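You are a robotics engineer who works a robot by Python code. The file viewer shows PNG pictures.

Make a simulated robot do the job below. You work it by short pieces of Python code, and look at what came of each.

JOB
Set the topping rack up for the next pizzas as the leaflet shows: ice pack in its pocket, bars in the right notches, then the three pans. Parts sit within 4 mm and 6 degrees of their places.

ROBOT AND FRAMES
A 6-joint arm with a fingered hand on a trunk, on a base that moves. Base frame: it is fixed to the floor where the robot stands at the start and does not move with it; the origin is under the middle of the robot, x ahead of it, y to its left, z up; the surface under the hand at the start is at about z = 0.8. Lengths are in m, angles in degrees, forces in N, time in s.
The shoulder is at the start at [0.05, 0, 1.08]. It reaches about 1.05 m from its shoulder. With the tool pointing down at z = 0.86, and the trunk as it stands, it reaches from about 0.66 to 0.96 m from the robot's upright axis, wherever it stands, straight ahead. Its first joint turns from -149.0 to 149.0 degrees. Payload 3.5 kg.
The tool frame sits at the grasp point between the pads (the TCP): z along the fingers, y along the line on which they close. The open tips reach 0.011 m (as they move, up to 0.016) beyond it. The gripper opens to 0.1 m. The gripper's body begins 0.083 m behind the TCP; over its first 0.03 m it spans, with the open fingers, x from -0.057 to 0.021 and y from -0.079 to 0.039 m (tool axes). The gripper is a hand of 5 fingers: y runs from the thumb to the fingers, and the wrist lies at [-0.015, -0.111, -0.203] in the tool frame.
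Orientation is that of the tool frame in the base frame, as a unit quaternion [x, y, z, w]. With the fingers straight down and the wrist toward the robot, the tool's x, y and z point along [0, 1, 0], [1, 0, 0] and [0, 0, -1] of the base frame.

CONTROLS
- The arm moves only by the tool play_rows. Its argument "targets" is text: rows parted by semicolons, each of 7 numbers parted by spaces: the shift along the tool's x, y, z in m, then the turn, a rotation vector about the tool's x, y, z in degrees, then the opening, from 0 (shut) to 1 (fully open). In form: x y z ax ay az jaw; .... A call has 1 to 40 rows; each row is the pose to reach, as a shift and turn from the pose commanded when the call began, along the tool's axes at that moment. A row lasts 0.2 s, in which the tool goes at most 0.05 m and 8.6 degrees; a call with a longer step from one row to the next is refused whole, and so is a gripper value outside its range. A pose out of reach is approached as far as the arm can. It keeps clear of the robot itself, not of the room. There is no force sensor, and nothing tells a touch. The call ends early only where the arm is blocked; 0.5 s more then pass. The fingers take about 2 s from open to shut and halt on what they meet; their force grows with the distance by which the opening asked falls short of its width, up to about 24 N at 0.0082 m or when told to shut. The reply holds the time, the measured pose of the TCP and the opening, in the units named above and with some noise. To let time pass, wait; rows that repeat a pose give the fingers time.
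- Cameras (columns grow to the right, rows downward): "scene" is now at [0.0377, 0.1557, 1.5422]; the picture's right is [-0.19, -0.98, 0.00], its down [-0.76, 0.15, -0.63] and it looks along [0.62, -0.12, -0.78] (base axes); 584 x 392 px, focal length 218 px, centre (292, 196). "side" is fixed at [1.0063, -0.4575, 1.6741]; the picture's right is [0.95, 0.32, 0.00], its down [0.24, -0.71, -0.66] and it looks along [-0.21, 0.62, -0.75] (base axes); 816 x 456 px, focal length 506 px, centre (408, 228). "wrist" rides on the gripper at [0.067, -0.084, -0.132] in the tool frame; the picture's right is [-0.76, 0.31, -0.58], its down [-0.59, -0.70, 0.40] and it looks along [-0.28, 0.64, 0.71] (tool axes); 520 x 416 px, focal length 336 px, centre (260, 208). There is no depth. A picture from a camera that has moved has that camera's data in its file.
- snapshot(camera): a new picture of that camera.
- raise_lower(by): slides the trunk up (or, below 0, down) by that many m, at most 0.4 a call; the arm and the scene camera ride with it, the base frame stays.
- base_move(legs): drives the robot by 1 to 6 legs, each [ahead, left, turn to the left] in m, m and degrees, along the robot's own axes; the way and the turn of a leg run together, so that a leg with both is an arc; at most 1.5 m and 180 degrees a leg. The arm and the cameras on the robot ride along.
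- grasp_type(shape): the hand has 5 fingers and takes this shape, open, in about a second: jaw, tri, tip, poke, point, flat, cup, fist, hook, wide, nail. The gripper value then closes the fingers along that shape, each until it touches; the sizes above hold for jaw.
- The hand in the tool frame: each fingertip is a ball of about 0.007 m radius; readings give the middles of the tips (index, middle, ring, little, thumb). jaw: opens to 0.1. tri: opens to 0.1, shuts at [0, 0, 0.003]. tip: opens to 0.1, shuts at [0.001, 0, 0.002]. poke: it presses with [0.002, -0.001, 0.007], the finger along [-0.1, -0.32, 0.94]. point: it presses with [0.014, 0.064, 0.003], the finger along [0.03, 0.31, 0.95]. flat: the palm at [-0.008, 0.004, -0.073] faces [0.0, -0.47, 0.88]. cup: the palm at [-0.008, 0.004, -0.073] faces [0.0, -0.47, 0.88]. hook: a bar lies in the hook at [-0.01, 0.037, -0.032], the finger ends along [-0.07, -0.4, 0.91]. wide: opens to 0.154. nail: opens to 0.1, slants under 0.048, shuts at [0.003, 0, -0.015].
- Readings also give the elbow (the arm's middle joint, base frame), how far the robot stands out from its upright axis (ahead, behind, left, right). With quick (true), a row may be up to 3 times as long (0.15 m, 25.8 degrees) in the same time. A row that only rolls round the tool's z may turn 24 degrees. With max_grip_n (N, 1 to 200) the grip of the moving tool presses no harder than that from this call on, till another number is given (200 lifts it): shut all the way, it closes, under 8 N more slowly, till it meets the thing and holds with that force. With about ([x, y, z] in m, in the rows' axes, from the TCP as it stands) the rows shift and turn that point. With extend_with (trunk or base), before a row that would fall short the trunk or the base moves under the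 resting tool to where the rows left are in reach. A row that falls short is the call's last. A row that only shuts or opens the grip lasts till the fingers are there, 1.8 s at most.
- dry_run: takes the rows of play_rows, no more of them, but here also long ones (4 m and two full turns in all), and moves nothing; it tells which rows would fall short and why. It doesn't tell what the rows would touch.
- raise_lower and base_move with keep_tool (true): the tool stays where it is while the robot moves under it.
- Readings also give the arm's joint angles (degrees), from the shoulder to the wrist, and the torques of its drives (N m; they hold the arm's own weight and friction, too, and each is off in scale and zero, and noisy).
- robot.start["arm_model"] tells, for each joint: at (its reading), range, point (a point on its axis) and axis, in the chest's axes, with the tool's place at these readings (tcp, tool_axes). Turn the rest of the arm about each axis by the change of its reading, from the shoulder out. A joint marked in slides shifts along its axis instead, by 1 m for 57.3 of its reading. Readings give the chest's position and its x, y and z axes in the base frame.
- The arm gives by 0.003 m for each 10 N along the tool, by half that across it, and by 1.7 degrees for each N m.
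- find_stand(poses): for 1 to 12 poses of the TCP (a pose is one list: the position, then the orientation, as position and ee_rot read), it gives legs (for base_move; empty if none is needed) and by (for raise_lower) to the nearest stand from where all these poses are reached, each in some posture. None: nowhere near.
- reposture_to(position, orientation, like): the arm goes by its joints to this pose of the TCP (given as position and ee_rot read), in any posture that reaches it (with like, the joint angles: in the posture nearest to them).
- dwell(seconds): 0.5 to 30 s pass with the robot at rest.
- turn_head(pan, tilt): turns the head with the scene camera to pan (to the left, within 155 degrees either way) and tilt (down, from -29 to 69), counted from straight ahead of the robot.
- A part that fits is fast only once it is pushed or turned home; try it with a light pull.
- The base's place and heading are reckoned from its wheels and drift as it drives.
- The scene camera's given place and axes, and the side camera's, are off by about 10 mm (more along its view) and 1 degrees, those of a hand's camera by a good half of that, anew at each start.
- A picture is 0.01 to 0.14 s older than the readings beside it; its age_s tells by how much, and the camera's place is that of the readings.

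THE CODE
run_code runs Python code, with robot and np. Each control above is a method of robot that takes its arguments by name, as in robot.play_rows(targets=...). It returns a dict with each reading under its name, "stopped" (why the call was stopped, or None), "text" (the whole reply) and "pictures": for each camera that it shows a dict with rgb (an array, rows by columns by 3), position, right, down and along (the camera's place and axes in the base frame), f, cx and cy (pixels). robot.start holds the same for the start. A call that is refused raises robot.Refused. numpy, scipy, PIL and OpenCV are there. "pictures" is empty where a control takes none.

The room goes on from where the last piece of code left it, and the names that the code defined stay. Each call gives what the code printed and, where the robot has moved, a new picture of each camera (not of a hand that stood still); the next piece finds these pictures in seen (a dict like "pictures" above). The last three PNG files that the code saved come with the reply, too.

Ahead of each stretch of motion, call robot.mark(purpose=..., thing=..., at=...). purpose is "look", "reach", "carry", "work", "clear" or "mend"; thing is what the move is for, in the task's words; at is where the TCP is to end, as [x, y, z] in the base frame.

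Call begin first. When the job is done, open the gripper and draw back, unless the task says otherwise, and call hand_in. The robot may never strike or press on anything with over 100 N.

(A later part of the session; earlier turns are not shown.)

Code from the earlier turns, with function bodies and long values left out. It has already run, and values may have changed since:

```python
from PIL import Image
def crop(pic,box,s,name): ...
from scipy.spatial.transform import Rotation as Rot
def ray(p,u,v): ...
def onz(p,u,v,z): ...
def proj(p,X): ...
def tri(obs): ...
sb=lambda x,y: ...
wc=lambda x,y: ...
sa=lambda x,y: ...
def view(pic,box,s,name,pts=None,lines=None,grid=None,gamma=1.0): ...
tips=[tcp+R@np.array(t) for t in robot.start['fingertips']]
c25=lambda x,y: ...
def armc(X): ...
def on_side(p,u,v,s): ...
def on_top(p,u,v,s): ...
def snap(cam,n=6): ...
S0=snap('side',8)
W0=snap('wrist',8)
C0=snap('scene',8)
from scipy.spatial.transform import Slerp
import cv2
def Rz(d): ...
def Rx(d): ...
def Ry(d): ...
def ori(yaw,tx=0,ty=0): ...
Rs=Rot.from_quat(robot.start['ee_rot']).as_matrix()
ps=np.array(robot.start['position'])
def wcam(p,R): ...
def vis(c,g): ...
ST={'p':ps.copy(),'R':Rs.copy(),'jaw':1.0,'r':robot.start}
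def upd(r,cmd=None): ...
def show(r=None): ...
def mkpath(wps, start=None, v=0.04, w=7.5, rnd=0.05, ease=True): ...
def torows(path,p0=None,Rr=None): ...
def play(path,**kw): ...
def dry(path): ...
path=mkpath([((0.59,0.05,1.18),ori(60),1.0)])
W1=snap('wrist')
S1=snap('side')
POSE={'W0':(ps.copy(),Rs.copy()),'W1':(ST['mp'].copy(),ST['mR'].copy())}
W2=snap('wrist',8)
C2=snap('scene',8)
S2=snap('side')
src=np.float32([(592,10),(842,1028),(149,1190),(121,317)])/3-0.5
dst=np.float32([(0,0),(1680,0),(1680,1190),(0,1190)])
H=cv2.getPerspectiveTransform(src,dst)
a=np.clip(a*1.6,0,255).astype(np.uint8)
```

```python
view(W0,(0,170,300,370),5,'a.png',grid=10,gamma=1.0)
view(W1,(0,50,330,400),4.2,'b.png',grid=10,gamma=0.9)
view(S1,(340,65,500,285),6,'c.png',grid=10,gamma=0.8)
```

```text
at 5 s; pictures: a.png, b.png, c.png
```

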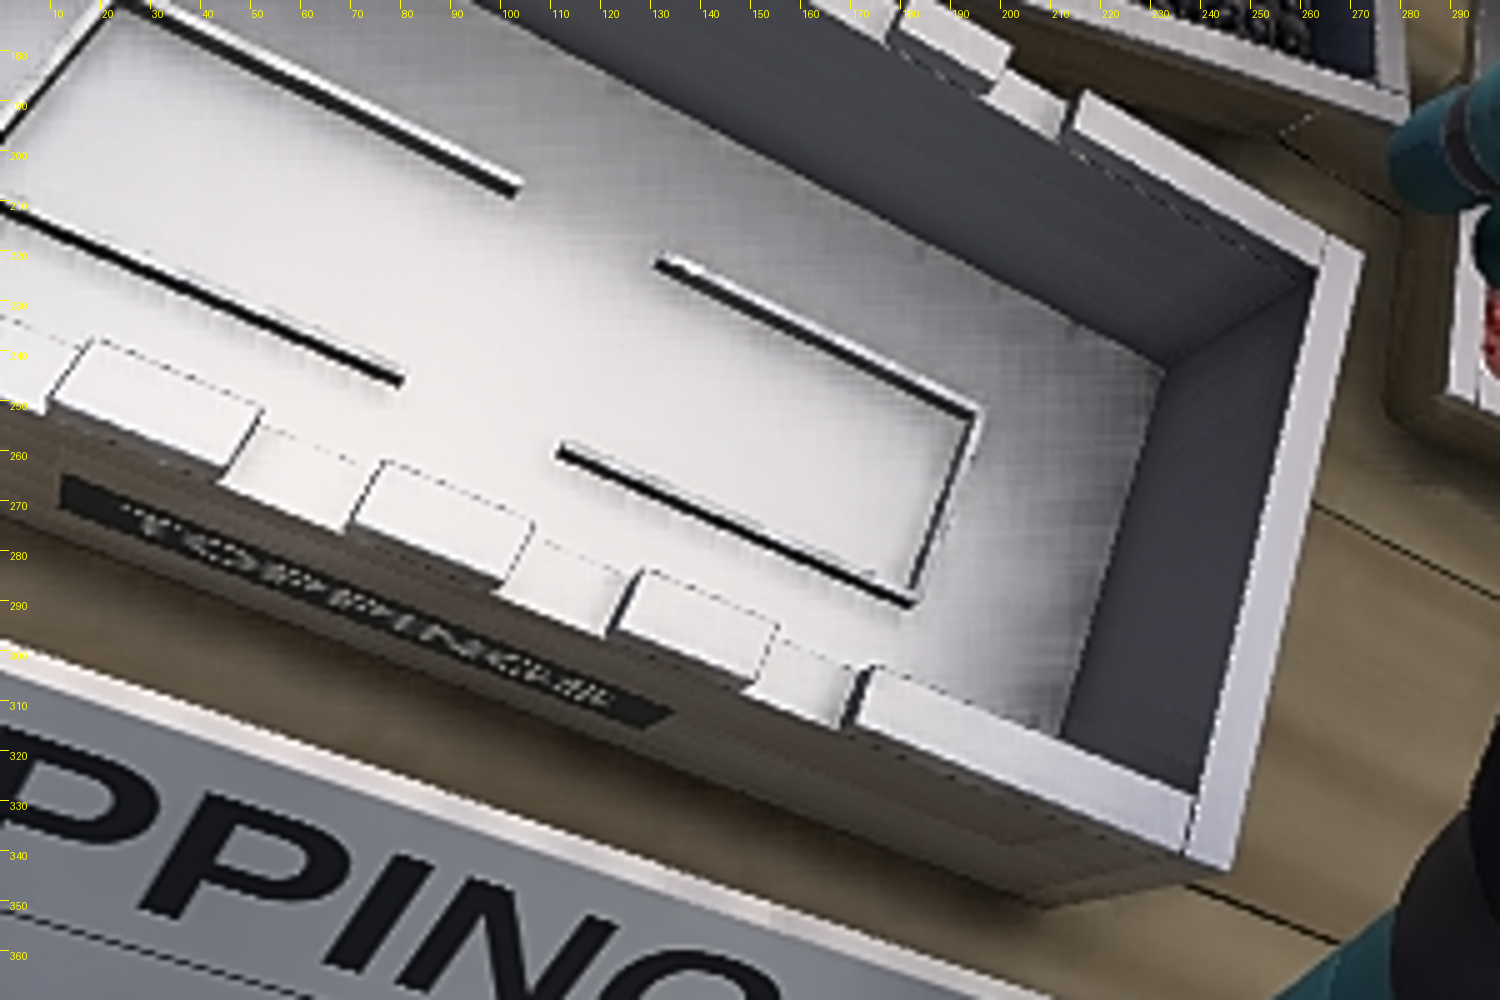

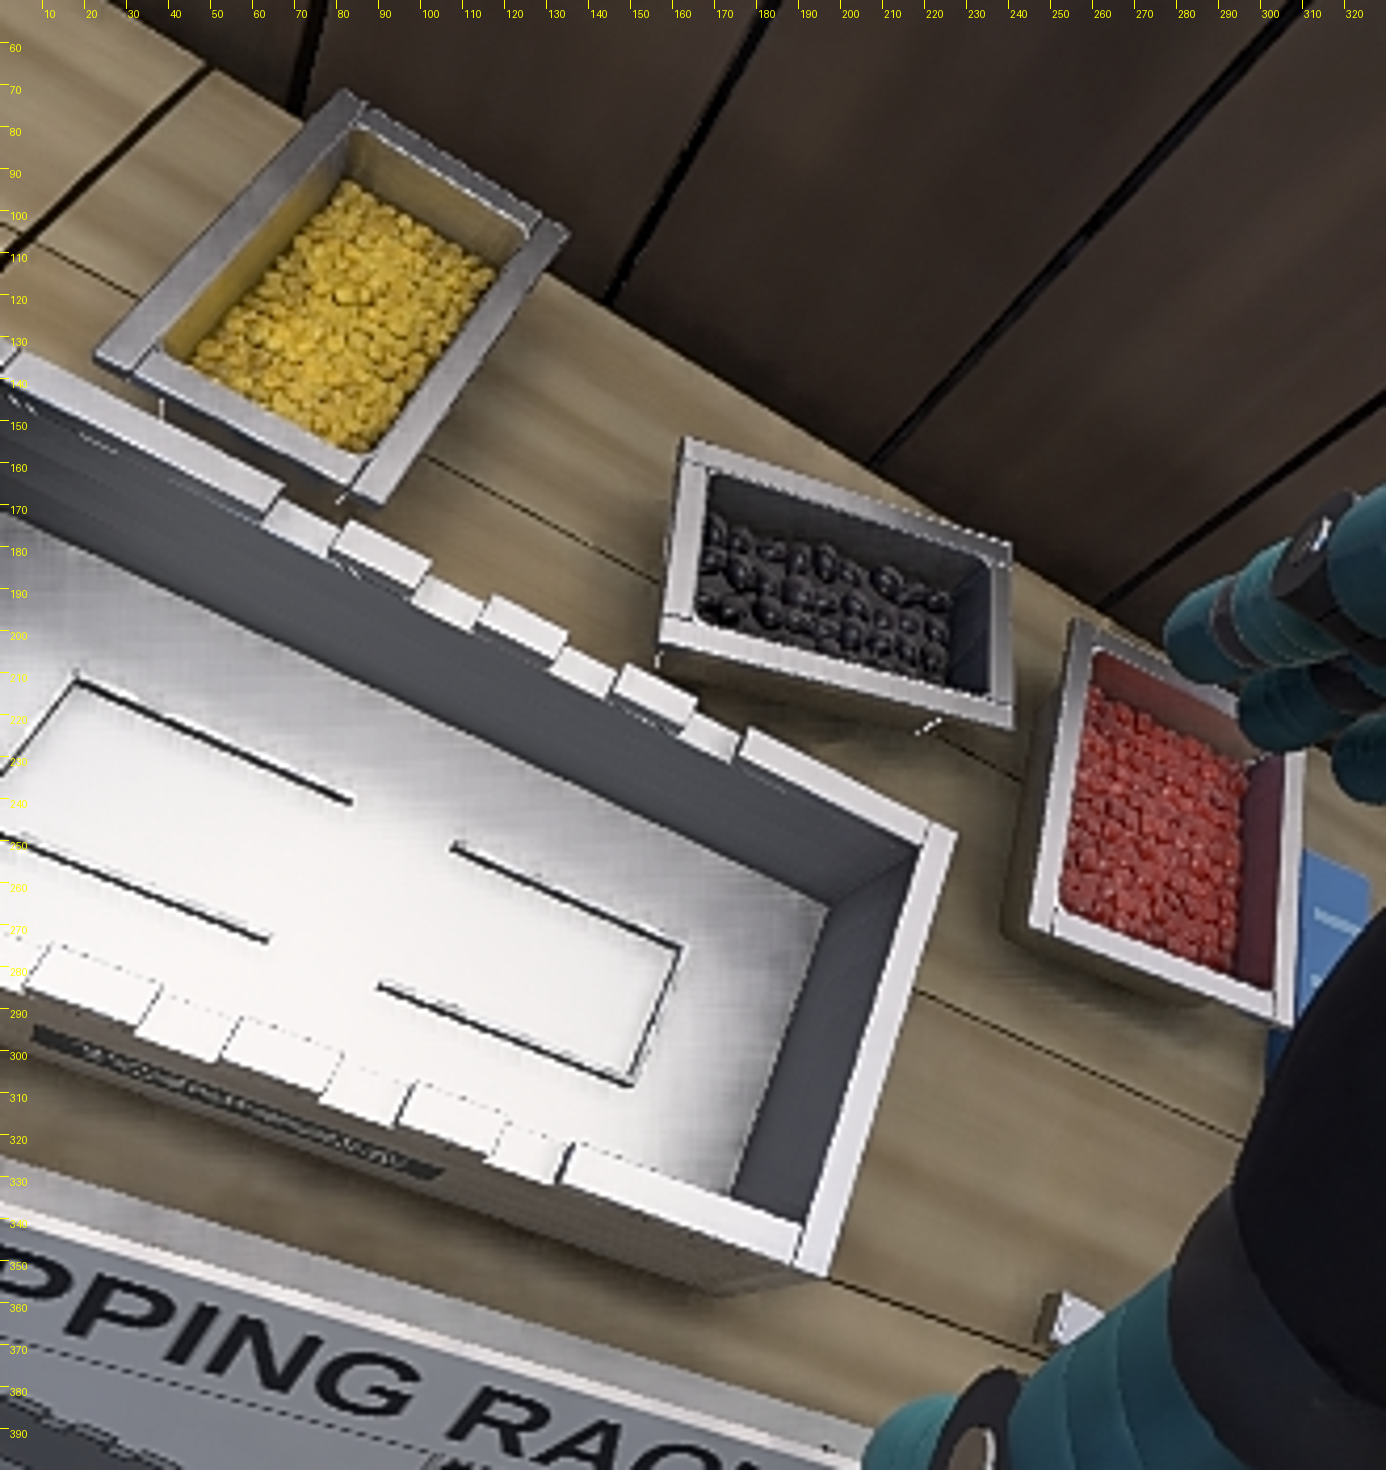

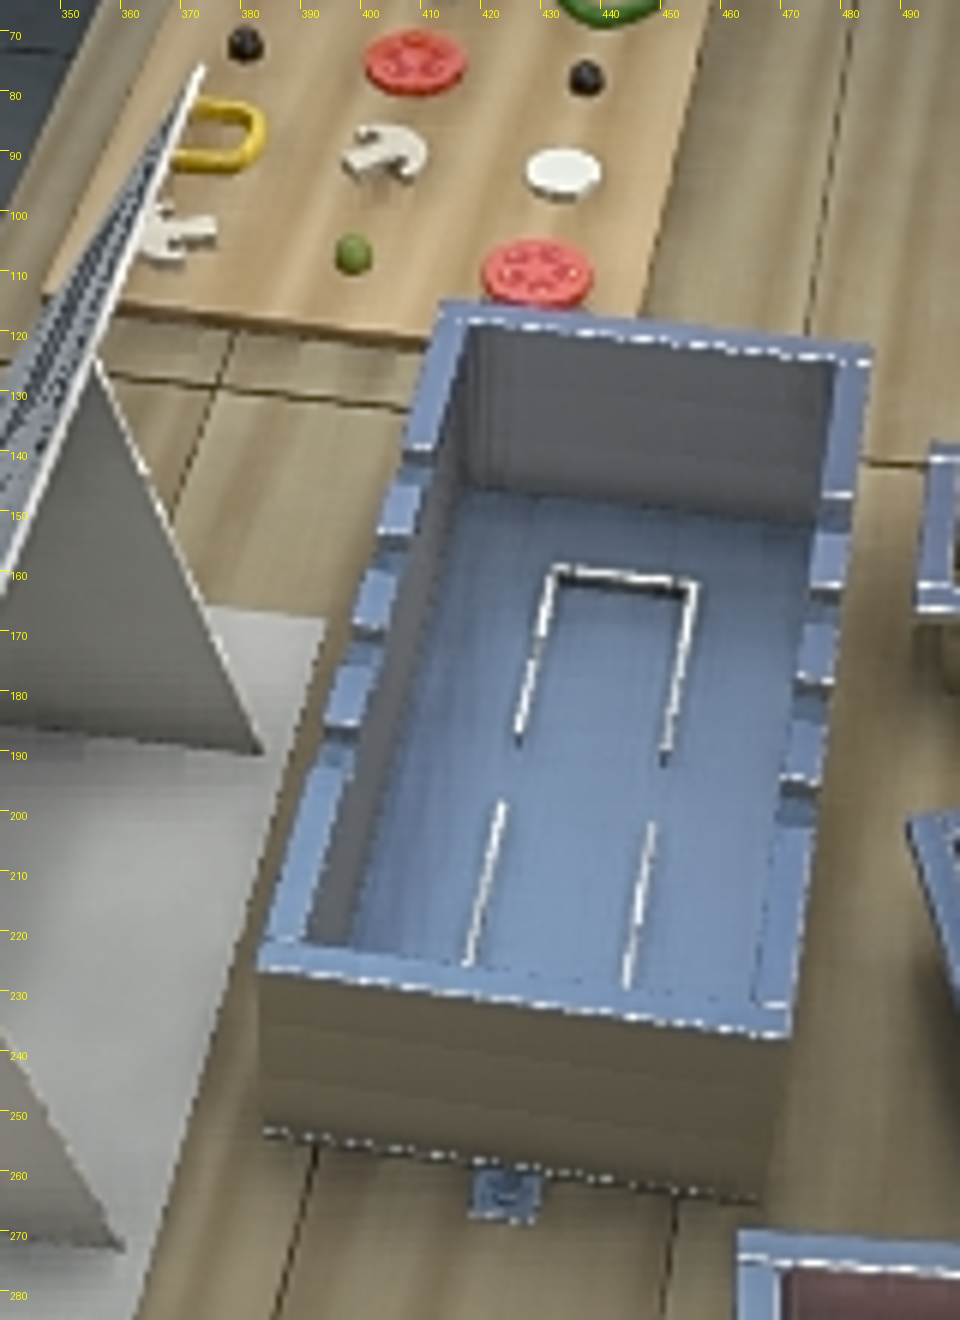

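```python
from scipy.optimize import least_squares
PIC={'W0':W0,'W1':W1,'W2':W2,'S':S1,'C2':C2,'C0':C0}
KIND={'W0':'w','W1':'w','W2':'w','S':'s','C2':'c','C0':'c'}
M0=dict(zt=0.8,rx=0.795,ry=0.387,ryaw=9.,Ha=0.092,Hb=0.2,rh=0.09,ta=0.012,tb=0.012,zf=0.005,n1=0.081,n2=0.027,nw=0.024,
 pa=0.088,ps=0.054,pl=0.081,ph=0.065,cx=0.985,cy=0.53,cyaw=9.,ox=1.01,oy=0.286,oyaw=-65.,tx=1.03,ty=0.11,tyaw=9.,
 Ax=0.677,Ay=-0.155,Ayaw=6.,Bx=0.795,By=-0.055,Byaw=93.,bl=0.096,bw=0.01,bh=0.012,ix=0.99,iy=-0.087,iyaw=15.,il=0.12,iw=0.027,ih=0.022,
 lx=0.505,ly=0.213,lyaw=9.5,lw=0.212,lh=0.26,ld=0.15)
def loc(x,y,yaw,a,b,z):
    c,s=np.cos(np.radians(yaw)),np.sin(np.radians(yaw));return np.array([x+c*a-s*b,y+s*a+c*b,z])
SG={'FL':(1,1),'FR':(1,-1),'NL':(-1,1),'NR':(-1,-1)}
def pt(m,n):
    k,c=n.split('.');zt=m['zt']
    rk=lambda a,b,z:loc(m['rx'],m['ry'],m['ryaw'],a,b,zt+z)
    if k in('tf','tn'):
        i=int(c);b=[m['n1'],m['n2'],-m['n2'],-m['n1']][i//2]+(1-2*(i%2))*m['nw']/2
        return rk(m['Ha']*(1 if k=='tf' else -1),b,m['rh'])
    sa,sb_=SG[c]
    if k=='rack': return rk(sa*m['Ha'],sb_*m['Hb'],m['rh'])
    if k=='rackb': return rk(sa*m['Ha'],sb_*m['Hb'],0)
    if k=='racki': return rk(sa*(m['Ha']-m['ta']),sb_*(m['Hb']-m['tb']),m['rh'])
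    if k=='floor': return rk(sa*(m['Ha']-m['ta']),sb_*(m['Hb']-m['tb']),m['zf'])
    if k=='corn': return loc(m['cx'],m['cy'],m['cyaw'],sa*m['pa'],sb_*m['ps'],zt+m['ph'])
    if k=='olive': return loc(m['ox'],m['oy'],m['oyaw']+90,sa*m['ps'],sb_*m['pa'],zt+m['ph'])
    if k=='red': return loc(m['tx'],m['ty'],m['tyaw'],sa*m['pa'],sb_*m['pl'],zt+m['ph'])
    if k in 'AB': return loc(m[k+'x'],m[k+'y'],m[k+'yaw'],sa*m['bl'],sb_*m['bw'],zt+m['bh'])
    if k=='ice': return loc(m['ix'],m['iy'],m['iyaw'],sa*m['il'],sb_*m['iw'],zt+m['ih'])
    if k=='iceb': return loc(m['ix'],m['iy'],m['iyaw'],sa*m['il'],sb_*m['iw'],zt)
    if k=='leaf': return loc(m['lx'],m['ly'],m['lyaw'],m['ld']*(sa>0),sb_*m['lw'],zt+(m['lh'] if sa>0 else 0.003))
OBS=[]
def add(pic,box,s,d,sig=0.5):
    for n,(x,y) in d.items(): OBS.append((pic,n,box[0]+x/s,box[1]+y/s,sig))
add('W0',(0,0),5,{'corn.FL':(490,53),'corn.FR':(803,279),'corn.NL':(146,370),'corn.NR':(563,612),'olive.FL':(966,557),'olive.FR':(1394,735),'olive.NR':(1410,972),'olive.NL':(942,828),
 'tf.0':(428,553),'tf.1':(523,611),'tf.2':(640,678),'tf.3':(730,730),'tf.4':(834,793),'tf.5':(914,839),'tf.6':(1012,900),'tf.7':(1086,940)})
add('W0',(0,170),5,{'rack.FR':(1364,257),'rack.NR':(1230,870),'racki.FR':(1318,270),'racki.NR':(1195,797),'floor.FR':(1166,372),'rackb.NR':(1045,909),'tn.1':(50,397),'tn.2':(228,468),'tn.3':(350,515),'tn.4':(505,580),'tn.5':(620,625),'tn.6':(756,680),'tn.7':(855,722)})
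add('W1',(0,50),4.2,{'corn.FL':(344,88),'corn.FR':(571,234),'corn.NL':(93,355),'corn.NR':(383,503),'olive.FL':(683,436),'olive.FR':(1012,543),'olive.NR':(1014,727),'olive.NL':(658,640),'red.FL':(1072,618),'red.NL':(1028,922),'red.NR':(1293,1025),
 'rack.FR':(958,833),'rack.NR':(826,1276),'racki.FR':(920,848),'racki.NR':(803,1224),'floor.FR':(829,908),'rackb.NR':(712,1297),
 'tf.0':(285,486),'tf.1':(348,519),'tf.2':(431,562),'tf.3':(493,594),'tf.4':(568,632),'tf.5':(626,662),'tf.6':(697,699),'tf.7':(749,726),'tn.1':(24,985),'tn.3':(222,1056),'tn.5':(402,1121),'tn.7':(563,1177)})
add('S',(340,65),6,{'rack.NL':(443,299),'rack.FL':(871,345),'rack.NR':(258,968),'rack.FR':(790,1036),'rackb.NR':(262,1135),'rackb.FR':(762,1203),'leaf.FL':(201,63)})
add('S',(440,125),5.5,{'corn.NL':(304,74),'corn.FL':(696,116),'corn.FR':(704,275),'corn.NR':(289,230),'olive.NL':(281,416),'olive.FL':(539,397),'olive.FR':(667,740),'olive.NR':(385,759),'red.NL':(126,798),'red.FL':(621,830),'red.FR':(675,1236),'red.NR':(122,1198)})
add('S',(225,295),4.6,{'A.NL':(66,313),'A.FL':(526,421),'A.FR':(511,471),'A.NR':(46,361),'B.FL':(717,59),'B.FR':(764,71),'B.NR':(612,486),'B.NL':(557,474)})
add('S',(225,295),4.6,{'ice.NL':(799,330),'ice.FL':(1421,376),'ice.FR':(1431,510),'ice.NR':(787,457),'iceb.NR':(788,485),'iceb.FR':(1424,538)},1.0)
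add('S',(220,80),3.2,{'leaf.NR':(148,680)},1.0)
add('W2',(0,0),3,{'leaf.FL':(589,10),'leaf.FR':(836,1029),'leaf.NR':(149,1190),'leaf.NL':(121,317),'rack.FL':(781,232),'rack.FR':(920,724),'corn.FL':(948,333),'corn.FR':(983,436),'olive.NR':(985,768),'red.NL':(906,830)},0.7)
add('C2',(160,140),8,{'leaf.FL':(185,420),'leaf.FR':(1047,203),'leaf.NR':(1139,706),'leaf.NL':(395,953),'rack.FL':(81,348),'rack.NL':(90,587),'rack.FR':(711,197),'corn.FL':(131,163),'corn.FR':(287,130),'olive.FL':(433,165),'olive.FR':(652,64),'olive.NR':(720,143),'red.FL':(721,65),'red.NL':(808,218),'red.NR':(1018,148),'B.NR':(1270,318),'B.NL':(1277,338),'ice.FL':(997,70),'ice.FR':(1052,55),'ice.NR':(1204,248),'ice.NL':(1142,268)},0.6)
add('C0',(130,90),5,{'leaf.FL':(181,371),'leaf.FR':(808,237),'leaf.NL':(343,768),'rack.FL':(133,362),'rack.NL':(133,513),'red.FR':(718,151),'A.NL':(1037,528),'A.NR':(1060,521)},0.7)
def adj(p,d):
    M=np.stack([p['right'],p['down'],p['along']],1);q=dict(p)
    q['position']=np.array(p['position'])+M@d[:3];M=M@Rot.from_rotvec(d[3:6]).as_matrix()
    q['right'],q['down'],q['along']=M.T;return q
# fingertips seen by fixed cameras tie them to the arm
TIPOBS=[]
def solve(M0,fixed=(),verbose=True):
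    keys=[k for k in M0 if k not in fixed];pn=list(PIC)
    def unpack(x):
        m=dict(M0);m.update(zip(keys,x[:len(keys)]));r=x[len(keys):]
        cal={k:r[6*i:6*i+6] for i,k in enumerate('wsc')};per={k:r[18+6*i:24+6*i] for i,k in enumerate(pn)}
        return m,cal,per
    sg={'w':np.r_[[.004]*3,[.009]*3],'s':np.r_[.008,.008,.015,[.015]*3],'c':np.r_[.008,.008,.015,[.015]*3]}
    sp={'w':np.r_[[.0005]*3,[.0015]*3],'s':np.r_[[1e-5]*6],'c':np.r_[[.001]*3,[.002]*3]}
    def f(x,det=False):
        m,cal,per=unpack(x);cams={k:adj(PIC[k],cal[KIND[k]]+per[k]) for k in pn};r=[]
        for pic,n,u,v,s in OBS: r.append((proj(cams[pic],pt(m,n))-[u,v])/s)
        for pic,X,u,v,s in TIPOBS: r.append((proj(cams[pic],X)-[u,v])/s)
        if det: return r,cams
        r+= [cal[k]/sg[k] for k in 'wsc']+[per[k]/sp[KIND[k]] for k in pn]+[[(m['zt']-0.8)/0.015]]
        return np.concatenate(r)
    x0=np.r_[[M0[k] for k in keys],np.zeros(18+6*len(pn))]
    s=least_squares(f,x0,loss='soft_l1',f_scale=2,x_scale='jac');m,cal,per=unpack(s.x);r,cams=f(s.x,True)
    cov=np.linalg.pinv(s.jac.T@s.jac);sd=np.sqrt(np.diag(cov))
    if verbose:
        print('rms',np.sqrt(np.mean(np.square(r))));print(', '.join('%s %.4f(%.4f)'%(k,m[k],sd[i]) for i,k in enumerate(keys)))
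        for k in 'wsc':print(k,cal[k][:3]*1000,np.degrees(cal[k][3:]))
        for o,e in zip(OBS+TIPOBS,r):
            if np.abs(e).max()>2.2: print(o[:2],e*o[4])
    return m,cal,cams
M,CAL,CAMS=solve(M0)
view(S2,(180,70,330,180),9,'a.png',grid=10,gamma=0.6,pts=[POSE['W2'][0]+POSE['W2'][1]@np.array(t) for t in ST['r']['fingertips']])
view(S0,(310,20,440,130),9,'b.png',grid=10,gamma=0.6,pts=tips)
view(W2,(190,160,370,416),5,'c.png',grid=10,gamma=0.6,pts=[POSE['W2'][0]+POSE['W2'][1]@np.array(t) for t in ST['r']['fingertips']])
```

```text
rms 0.6772394968961963
zt 0.7958(0.0048), rx 0.7906(0.0020), ry 0.3829(0.0021), ryaw 8.9104(0.3068), Ha 0.0908(0.0006), Hb 0.1916(0.0012), rh 0.0947(0.0011), ta 0.0135(0.0004), tb 0.0133(0.0005), zf 0.0056(0.0018), n1 0.0810(0.0005), n2 0.0270(0.0002), nw 0.0236(0.0003), pa 0.0877(0.0006), ps 0.0530(0.0004), pl 0.0801(0.0006), ph 0.0640(0.0011), cx 0.9783(0.0028), cy 0.5324(0.0030), cyaw 8.9814(0.3355), ox 1.0077(0.0021), oy 0.2965(0.0021), oyaw -64.7999(0.3532), tx 1.0175(0.0019), ty 0.0921(0.0018), tyaw 14.5219(0.3654), Ax 0.6729(0.0024), Ay -0.1551(0.0024), Ayaw 5.6860(0.4090), Bx 0.7924(0.0018), By -0.0548(0.0021), Byaw 92.6704(0.4254), bl 0.0953(0.0007), bw 0.0104(0.0003), bh 0.0171(0.0023), ix 0.9776(0.0021), iy -0.0659(0.0022), iyaw 14.3752(0.4478), il 0.1200(0.0011), iw 0.0255(0.0008), ih 0.0271(0.0023), lx 0.5039(0.0024), ly 0.2096(0.0022), lyaw 9.3335(0.3294), lw 0.2098(0.0013), lh 0.2650(0.0019), ld 0.1485(0.0014)
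w [-3.047  -2.6085 -3.2015] [ 0.1943 -0.7808 -0.1453]
s [-2.0371 -0.8324  7.6199] [ 0.111  -0.0854 -0.2353]
c [-1.0702  2.6221 10.1663] [0.1408 0.4105 0.2057]
('W0', 'olive.NR') [0.3236 1.2029]
('W1', 'rackb.NR') [ 2.4569 -0.1264]
at 5 s; pictures: a.png, b.png, c.png
```

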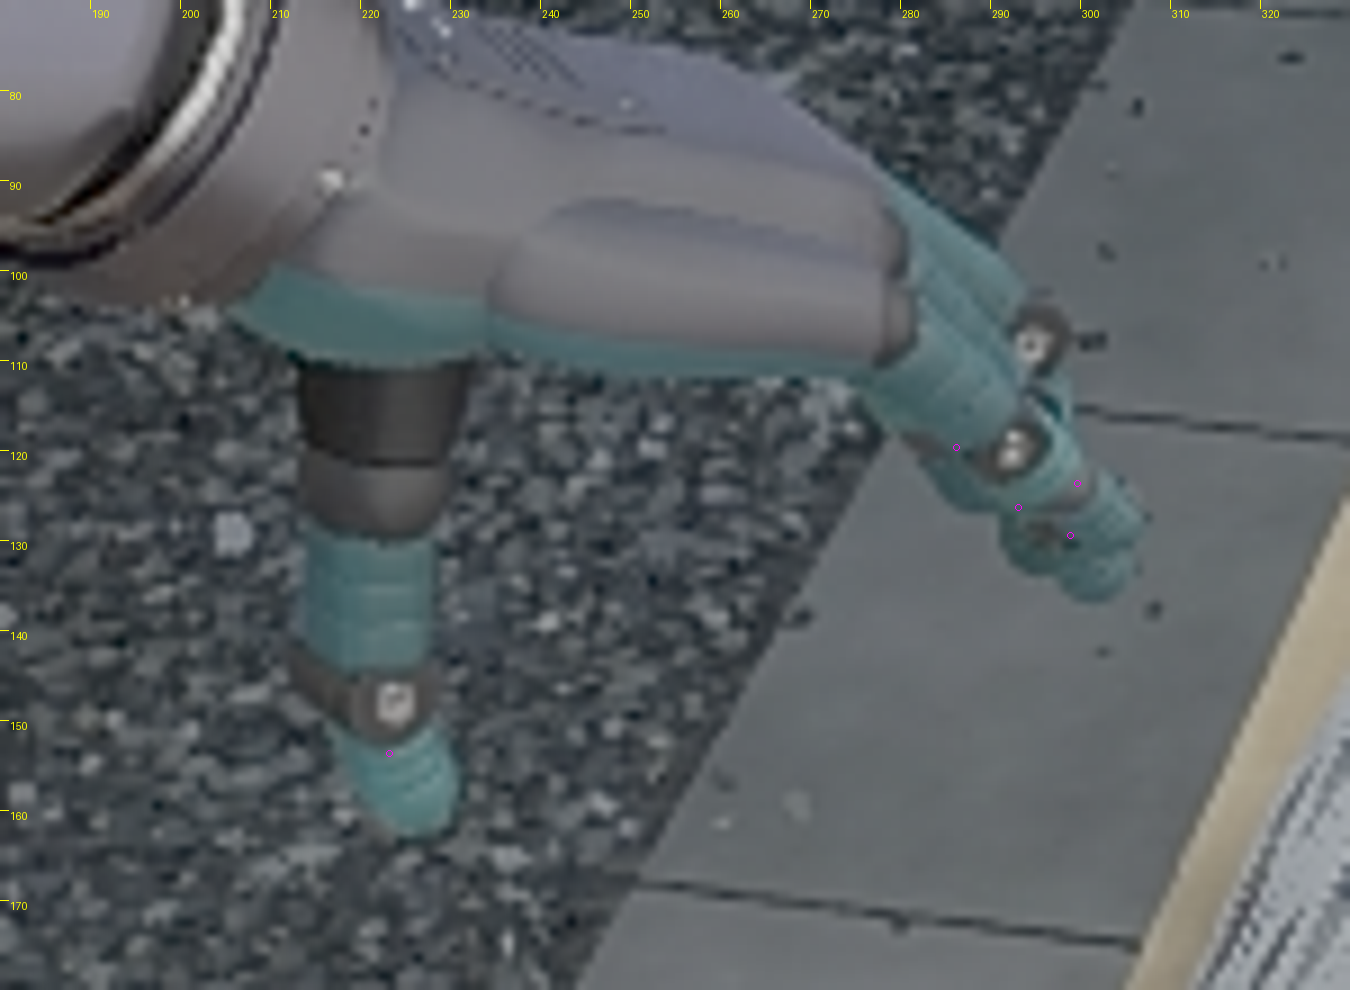

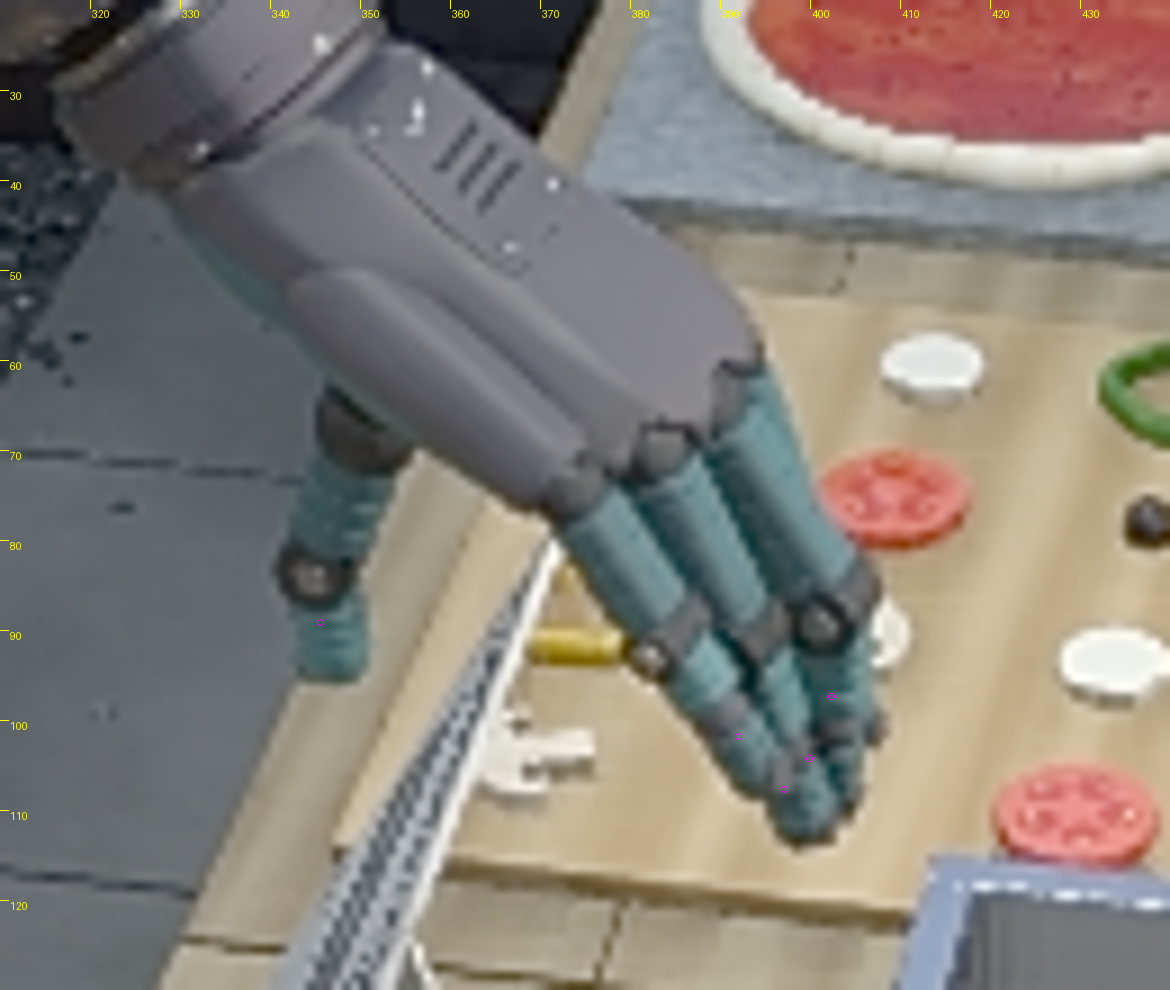

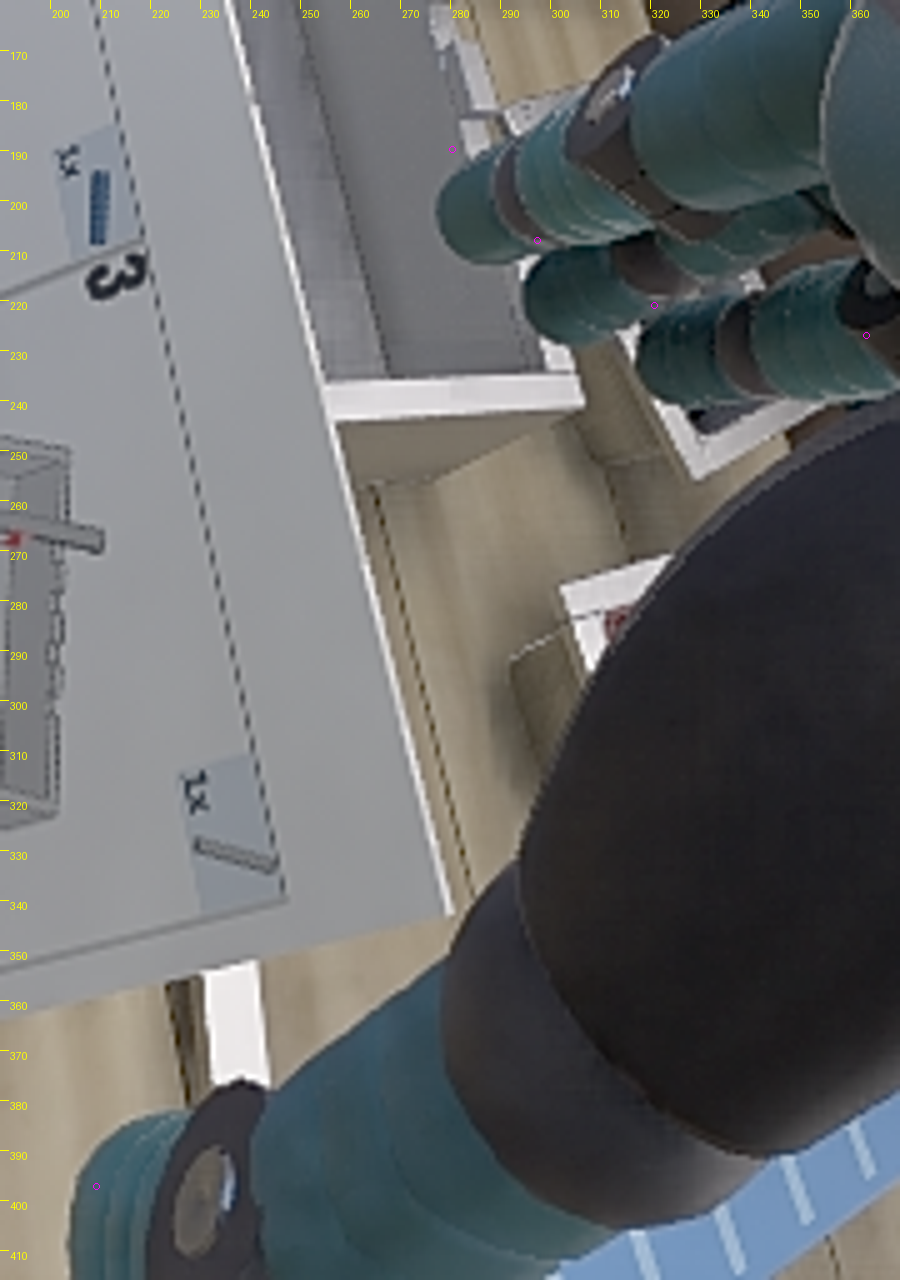

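```python
FT=np.array(robot.start['fingertips'])
def tipw(pose,i,ft=FT): return pose[0]+pose[1]@ft[i]
print([np.round(proj(S2,tipw(POSE['W2'],i)),1) for i in range(5)])
print([np.round(proj(S0,tipw(POSE['W0'],i)),1) for i in range(5)])
TIPOBS[:]=[('W2',tipw(POSE['W2'],0),287.5,202.3,1.5),('W2',tipw(POSE['W2'],1),304.5,219,1.5),('W2',tipw(POSE['W2'],2),327.5,230.5,1.5),
 ('S',tipw(POSE['W2'],4),226.3,158.3,1.0),('S',tipw(POSE['W0'],4),347,91.8,1.0),('S',tipw(POSE['W0'],2),399.2,110.3,1.0),('S',tipw(POSE['W2'],2),301.7,133,1.0)]
M,CAL,CAMS=solve(M)
for o in TIPOBS: print(o[0],proj(CAMS[o[0]],o[1])-o[2:4])
```

```text
[array([286.3, 119.7]), array([293.1, 126.4]), array([298.9, 129.5]), array([299.7, 123.7]), array([223.3, 153.7])]
[array([402.4,  97.4]), array([400. , 104.2]), array([397.2, 107.7]), array([392. , 101.9]), array([345.6,  89.2])]
rms 0.6680407502442438
zt 0.7988(0.0019), rx 0.7917(0.0013), ry 0.3850(0.0013), ryaw 8.5661(0.2462), Ha 0.0911(0.0004), Hb 0.1924(0.0009), rh 0.0951(0.0011), ta 0.0136(0.0004), tb 0.0134(0.0005), zf 0.0057(0.0018), n1 0.0813(0.0004), n2 0.0271(0.0002), nw 0.0237(0.0003), pa 0.0880(0.0004), ps 0.0532(0.0003), pl 0.0804(0.0005), ph 0.0642(0.0011), cx 0.9810(0.0020), cy 0.5339(0.0023), cyaw 8.6396(0.2808), ox 1.0091(0.0016), oy 0.2969(0.0017), oyaw -65.1393(0.3027), tx 1.0177(0.0017), ty 0.0916(0.0016), tyaw 14.1800(0.3173), Ax 0.6699(0.0017), Ay -0.1546(0.0017), Ayaw 5.3412(0.3632), Bx 0.7906(0.0015), By -0.0546(0.0016), Byaw 92.3072(0.3847), bl 0.0957(0.0006), bw 0.0104(0.0003), bh 0.0172(0.0023), ix 0.9765(0.0020), iy -0.0668(0.0019), iyaw 14.0294(0.4047), il 0.1206(0.0009), iw 0.0256(0.0008), ih 0.0271(0.0023), lx 0.5026(0.0015), ly 0.2125(0.0012), lyaw 8.9924(0.2598), lw 0.2106(0.0010), lh 0.2661(0.0016), ld 0.1490(0.0012)
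w [-2.5261 -6.9171 -7.4205] [-0.0143 -0.64    0.0852]
s [-6.3463 -5.0144  1.3226] [0.0601 0.1586 0.0228]
c [-4.4326  2.1957  2.7789] [0.1417 0.5518 0.4746]
('W0', 'olive.NR') [0.3085 1.2052]
('W1', 'rackb.NR') [ 2.4595 -0.1069]
W2 [ 0.5151 -0.8653]
W2 [-0.2172 -0.5068]
W2 [-0.4668  0.3809]
S [-0.6039 -0.8318]
S [0.3775 0.3455]
S [-0.0429  0.5437]
S [-0.3822  0.0523]
at 5 s; pictures: none, as the robot has not moved
```

```python
TY=8.7;TO=np.array([M['rx'],M['ry'],0.])
def toT(X): return (np.asarray(X)-TO)@Rz(TY)
def fromT(X): return np.asarray(X,float)@Rz(TY).T+TO
Sc=CAMS['S'];C0c=CAMS['C0'];C2c=CAMS['C2'];W0c=CAMS['W0'];W1c=CAMS['W1'];W2c=CAMS['W2']
for n in ['leaf.FL','leaf.FR','leaf.NL','leaf.NR','corn.NL','corn.FR','olive.NL','olive.FL','olive.FR','olive.NR','red.NL','red.FL','red.NR','red.FR','ice.NL','ice.FL','ice.NR','A.NL','A.FL','B.FL','B.NL']: print(n,toT(pt(M,n)))
print('wall',toT(onz(W1c,215/4.2,50+68/4.2,0.799)),toT(onz(W1c,1100/4.2,50+607/4.2,0.799)),toT(onz(Sc,440+742/5.5,125+550/5.5,0.799)))
print('edge',toT(onz(C0c,388/2.5,660/2.5,0.799)),toT(onz(C0c,888/2.5,505/2.5,0.799)))
for n,(x,y) in dict(l1a=(415,545),l1b=(448,533),l2a=(505,513),l2b=(535,500)).items(): print(n,toT(onz(C0c,120+x/5,200+y/5,0)))
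for n,(x,y) in dict(l1a=(430,765),l1b=(430,720),l2a=(317,808),l2b=(318,785)).items(): print(n,toT(onz(C0c,x/5,200+y/5,0)))
print('right leg',toT(onz(C2c,160+1255/8,140+1065/8,0)),toT(onz(C2c,160+1275/8,140+1055/8,0)),toT(onz(C2c,160+1340/8,140+1020/8,0)))
X,e=tri([(Sc,358,424),(C0c,130+1068/5,90+125/5)]);print('post',toT(X),e)
X,e=tri([(Sc,420/3.2,425/3.2),(C0c,650/2.5,853/2.5)]);print('chest',X,e)
print(onz(Sc,35/3.2,770/3.2,X[2]),onz(Sc,330/3.2,402/3.2,X[2]))
print('camera body',tri([(C0c,378/2.5,253/2.5),(CAMS['C0'],378/2.5,275/2.5)])[1])
print('struts',toT(onz(Sc,220+447/3.2,80+617/3.2,0.803)),toT(onz(Sc,220+522/3.2,80+352/3.2,0.803)),'plate',toT(onz(Sc,220+435/3.2,80+725/3.2,0.803)),toT(onz(Sc,220+557/3.2,80+283/3.2,0.803)))
zr=M['zt']+M['ph']
def inp(X,k): 
    return (X-np.array([M[k+'x'],M[k+'y'],M['zt']]))@Rz(M[k+'yaw'])
print('corn inner',[inp(onz(W0c,x/5,y/5,zr),'c') for x,y in [(508,95),(750,268),(530,548),(240,360)]])
print('red inner',[inp(onz(Sc,440+x/5.5,125+y/5.5,zr),'t') for x,y in [(165,833),(583,860),(625,1195),(166,1163)]])
# pocket
for z in (0.806,0.81):
  print('pocket',z,[toT(onz(W0c,x/5,170+y/5,z)) for x,y in [(987,408),(972,412),(916,600),(524,180),(660,255),(405,372),(560,443)]],toT(onz(W0c,117/5,827/5,z)))
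print(tri([(W0c,117/5,827/5),(Sc,340+700/6,65+580/6),(W1c,73/4.2,50+670/4.2)]))
view(C2,(180,200,380,320),7,'a.png',grid=10,gamma=0.55)
view(W2,(255,85,345,165),14,'b.png',grid=10,gamma=0.7)
view(C0,(140,50,240,140),12,'c.png',grid=10,gamma=0.7)
```

```text
leaf.FL [-0.1639  0.0847  1.0649]
leaf.FR [-0.1618 -0.3366  1.0649]
leaf.NL [-0.3129  0.0839  0.8018]
leaf.NR [-0.3108 -0.3374  0.8018]
corn.NL [0.1217 0.1718 0.863 ]
corn.FR [0.2976 0.0653 0.863 ]
olive.NL [ 0.126  -0.0502  0.863 ]
olive.FL [ 0.2282 -0.0206  0.863 ]
olive.FR [ 0.2772 -0.1896  0.863 ]
olive.NR [ 0.175  -0.2192  0.863 ]
red.NL [ 0.0837 -0.2525  0.863 ]
red.FL [ 0.2589 -0.2357  0.863 ]
red.NR [ 0.0991 -0.4126  0.863 ]
red.FR [ 0.2743 -0.3958  0.863 ]
ice.NL [-0.008  -0.4602  0.8259]
ice.FL [ 0.2321 -0.4378  0.8259]
ice.NR [-0.0033 -0.5112  0.8259]
A.NL [-0.2969 -0.4989  0.816 ]
A.FL [-0.1059 -0.5102  0.816 ]
B.FL [-0.0672 -0.3381  0.816 ]
B.NL [-0.0885 -0.5283  0.816 ]
wall [0.3266 0.2331 0.799 ] [ 0.3293 -0.2818  0.799 ] [ 0.3257 -0.0307  0.799 ]
edge [-0.3386  0.2337  0.799 ] [-0.343  -0.5624  0.799 ]
l1a [-0.2873  0.3107  0.    ]
l1b [-0.2877  0.2694  0.    ]
l2a [-0.2893  0.197   0.    ]
l2b [-0.2872  0.1577  0.    ]
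l1a [-0.2884  0.963   0.    ]
l1b [-0.2394  0.9719  0.    ]
l2a [-0.2891  1.0735  0.    ]
l2b [-0.2652  1.078   0.    ]
right leg [-0.2906 -0.5007  0.    ] [-0.2886 -0.5229  0.    ] [-0.2794 -0.5971  0.    ]
post [-0.0264 -0.636   1.0141] [array([ 0.2, -0.3]), array([0.1, 0. ])]
chest [0.106  0.2177 0.9482] [array([ 0.1, -0.1]), array([0.2, 0.1])]
[ 0.1046 -0.1207  0.9482] [0.0268 0.2184 0.9482]
camera body [array([-0.1,  4.4]), array([-0.1, -4.4])]
struts [-0.1321 -0.2533  0.803 ] [-0.1343  0.0004  0.803 ] plate [-0.1198 -0.3364  0.803 ] [-0.1228  0.0819  0.803 ]
corn inner [array([0.0771, 0.0422, 0.0642]), array([ 0.0758, -0.039 ,  0.0642]), array([-0.0741, -0.0375,  0.0642]), array([-0.0703,  0.0408,  0.0642])]
red inner [array([-0.0747,  0.0657,  0.0642]), array([0.0735, 0.0658, 0.0642]), array([ 0.0738, -0.0667,  0.0642]), array([-0.0746, -0.0669,  0.0642])]
pocket 0.806 [array([ 0.0347, -0.1254,  0.806 ]), array([ 0.0313, -0.1214,  0.806 ]), array([-0.0289, -0.1245,  0.806 ]), array([0.0348, 0.0205, 0.806 ]), array([ 0.0325, -0.0201,  0.806 ]), array([-0.0276,  0.0213,  0.806 ]), array([-0.0284, -0.0196,  0.806 ])] [0.0355 0.126  0.806 ]
pocket 0.81 [array([ 0.0326, -0.1241,  0.81  ]), array([ 0.0292, -0.1201,  0.81  ]), array([-0.0304, -0.1233,  0.81  ]), array([0.0327, 0.0205, 0.81  ]), array([ 0.0305, -0.0198,  0.81  ]), array([-0.0291,  0.0213,  0.81  ]), array([-0.0299, -0.0192,  0.81  ])] [0.0334 0.125  0.81  ]
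(array([0.8042, 0.5125, 0.8127]), [array([-0. ,  0.3]), array([-0.3,  0.1]), array([ 0. , -0.7])])
at 5 s; pictures: a.png, b.png, c.png
```

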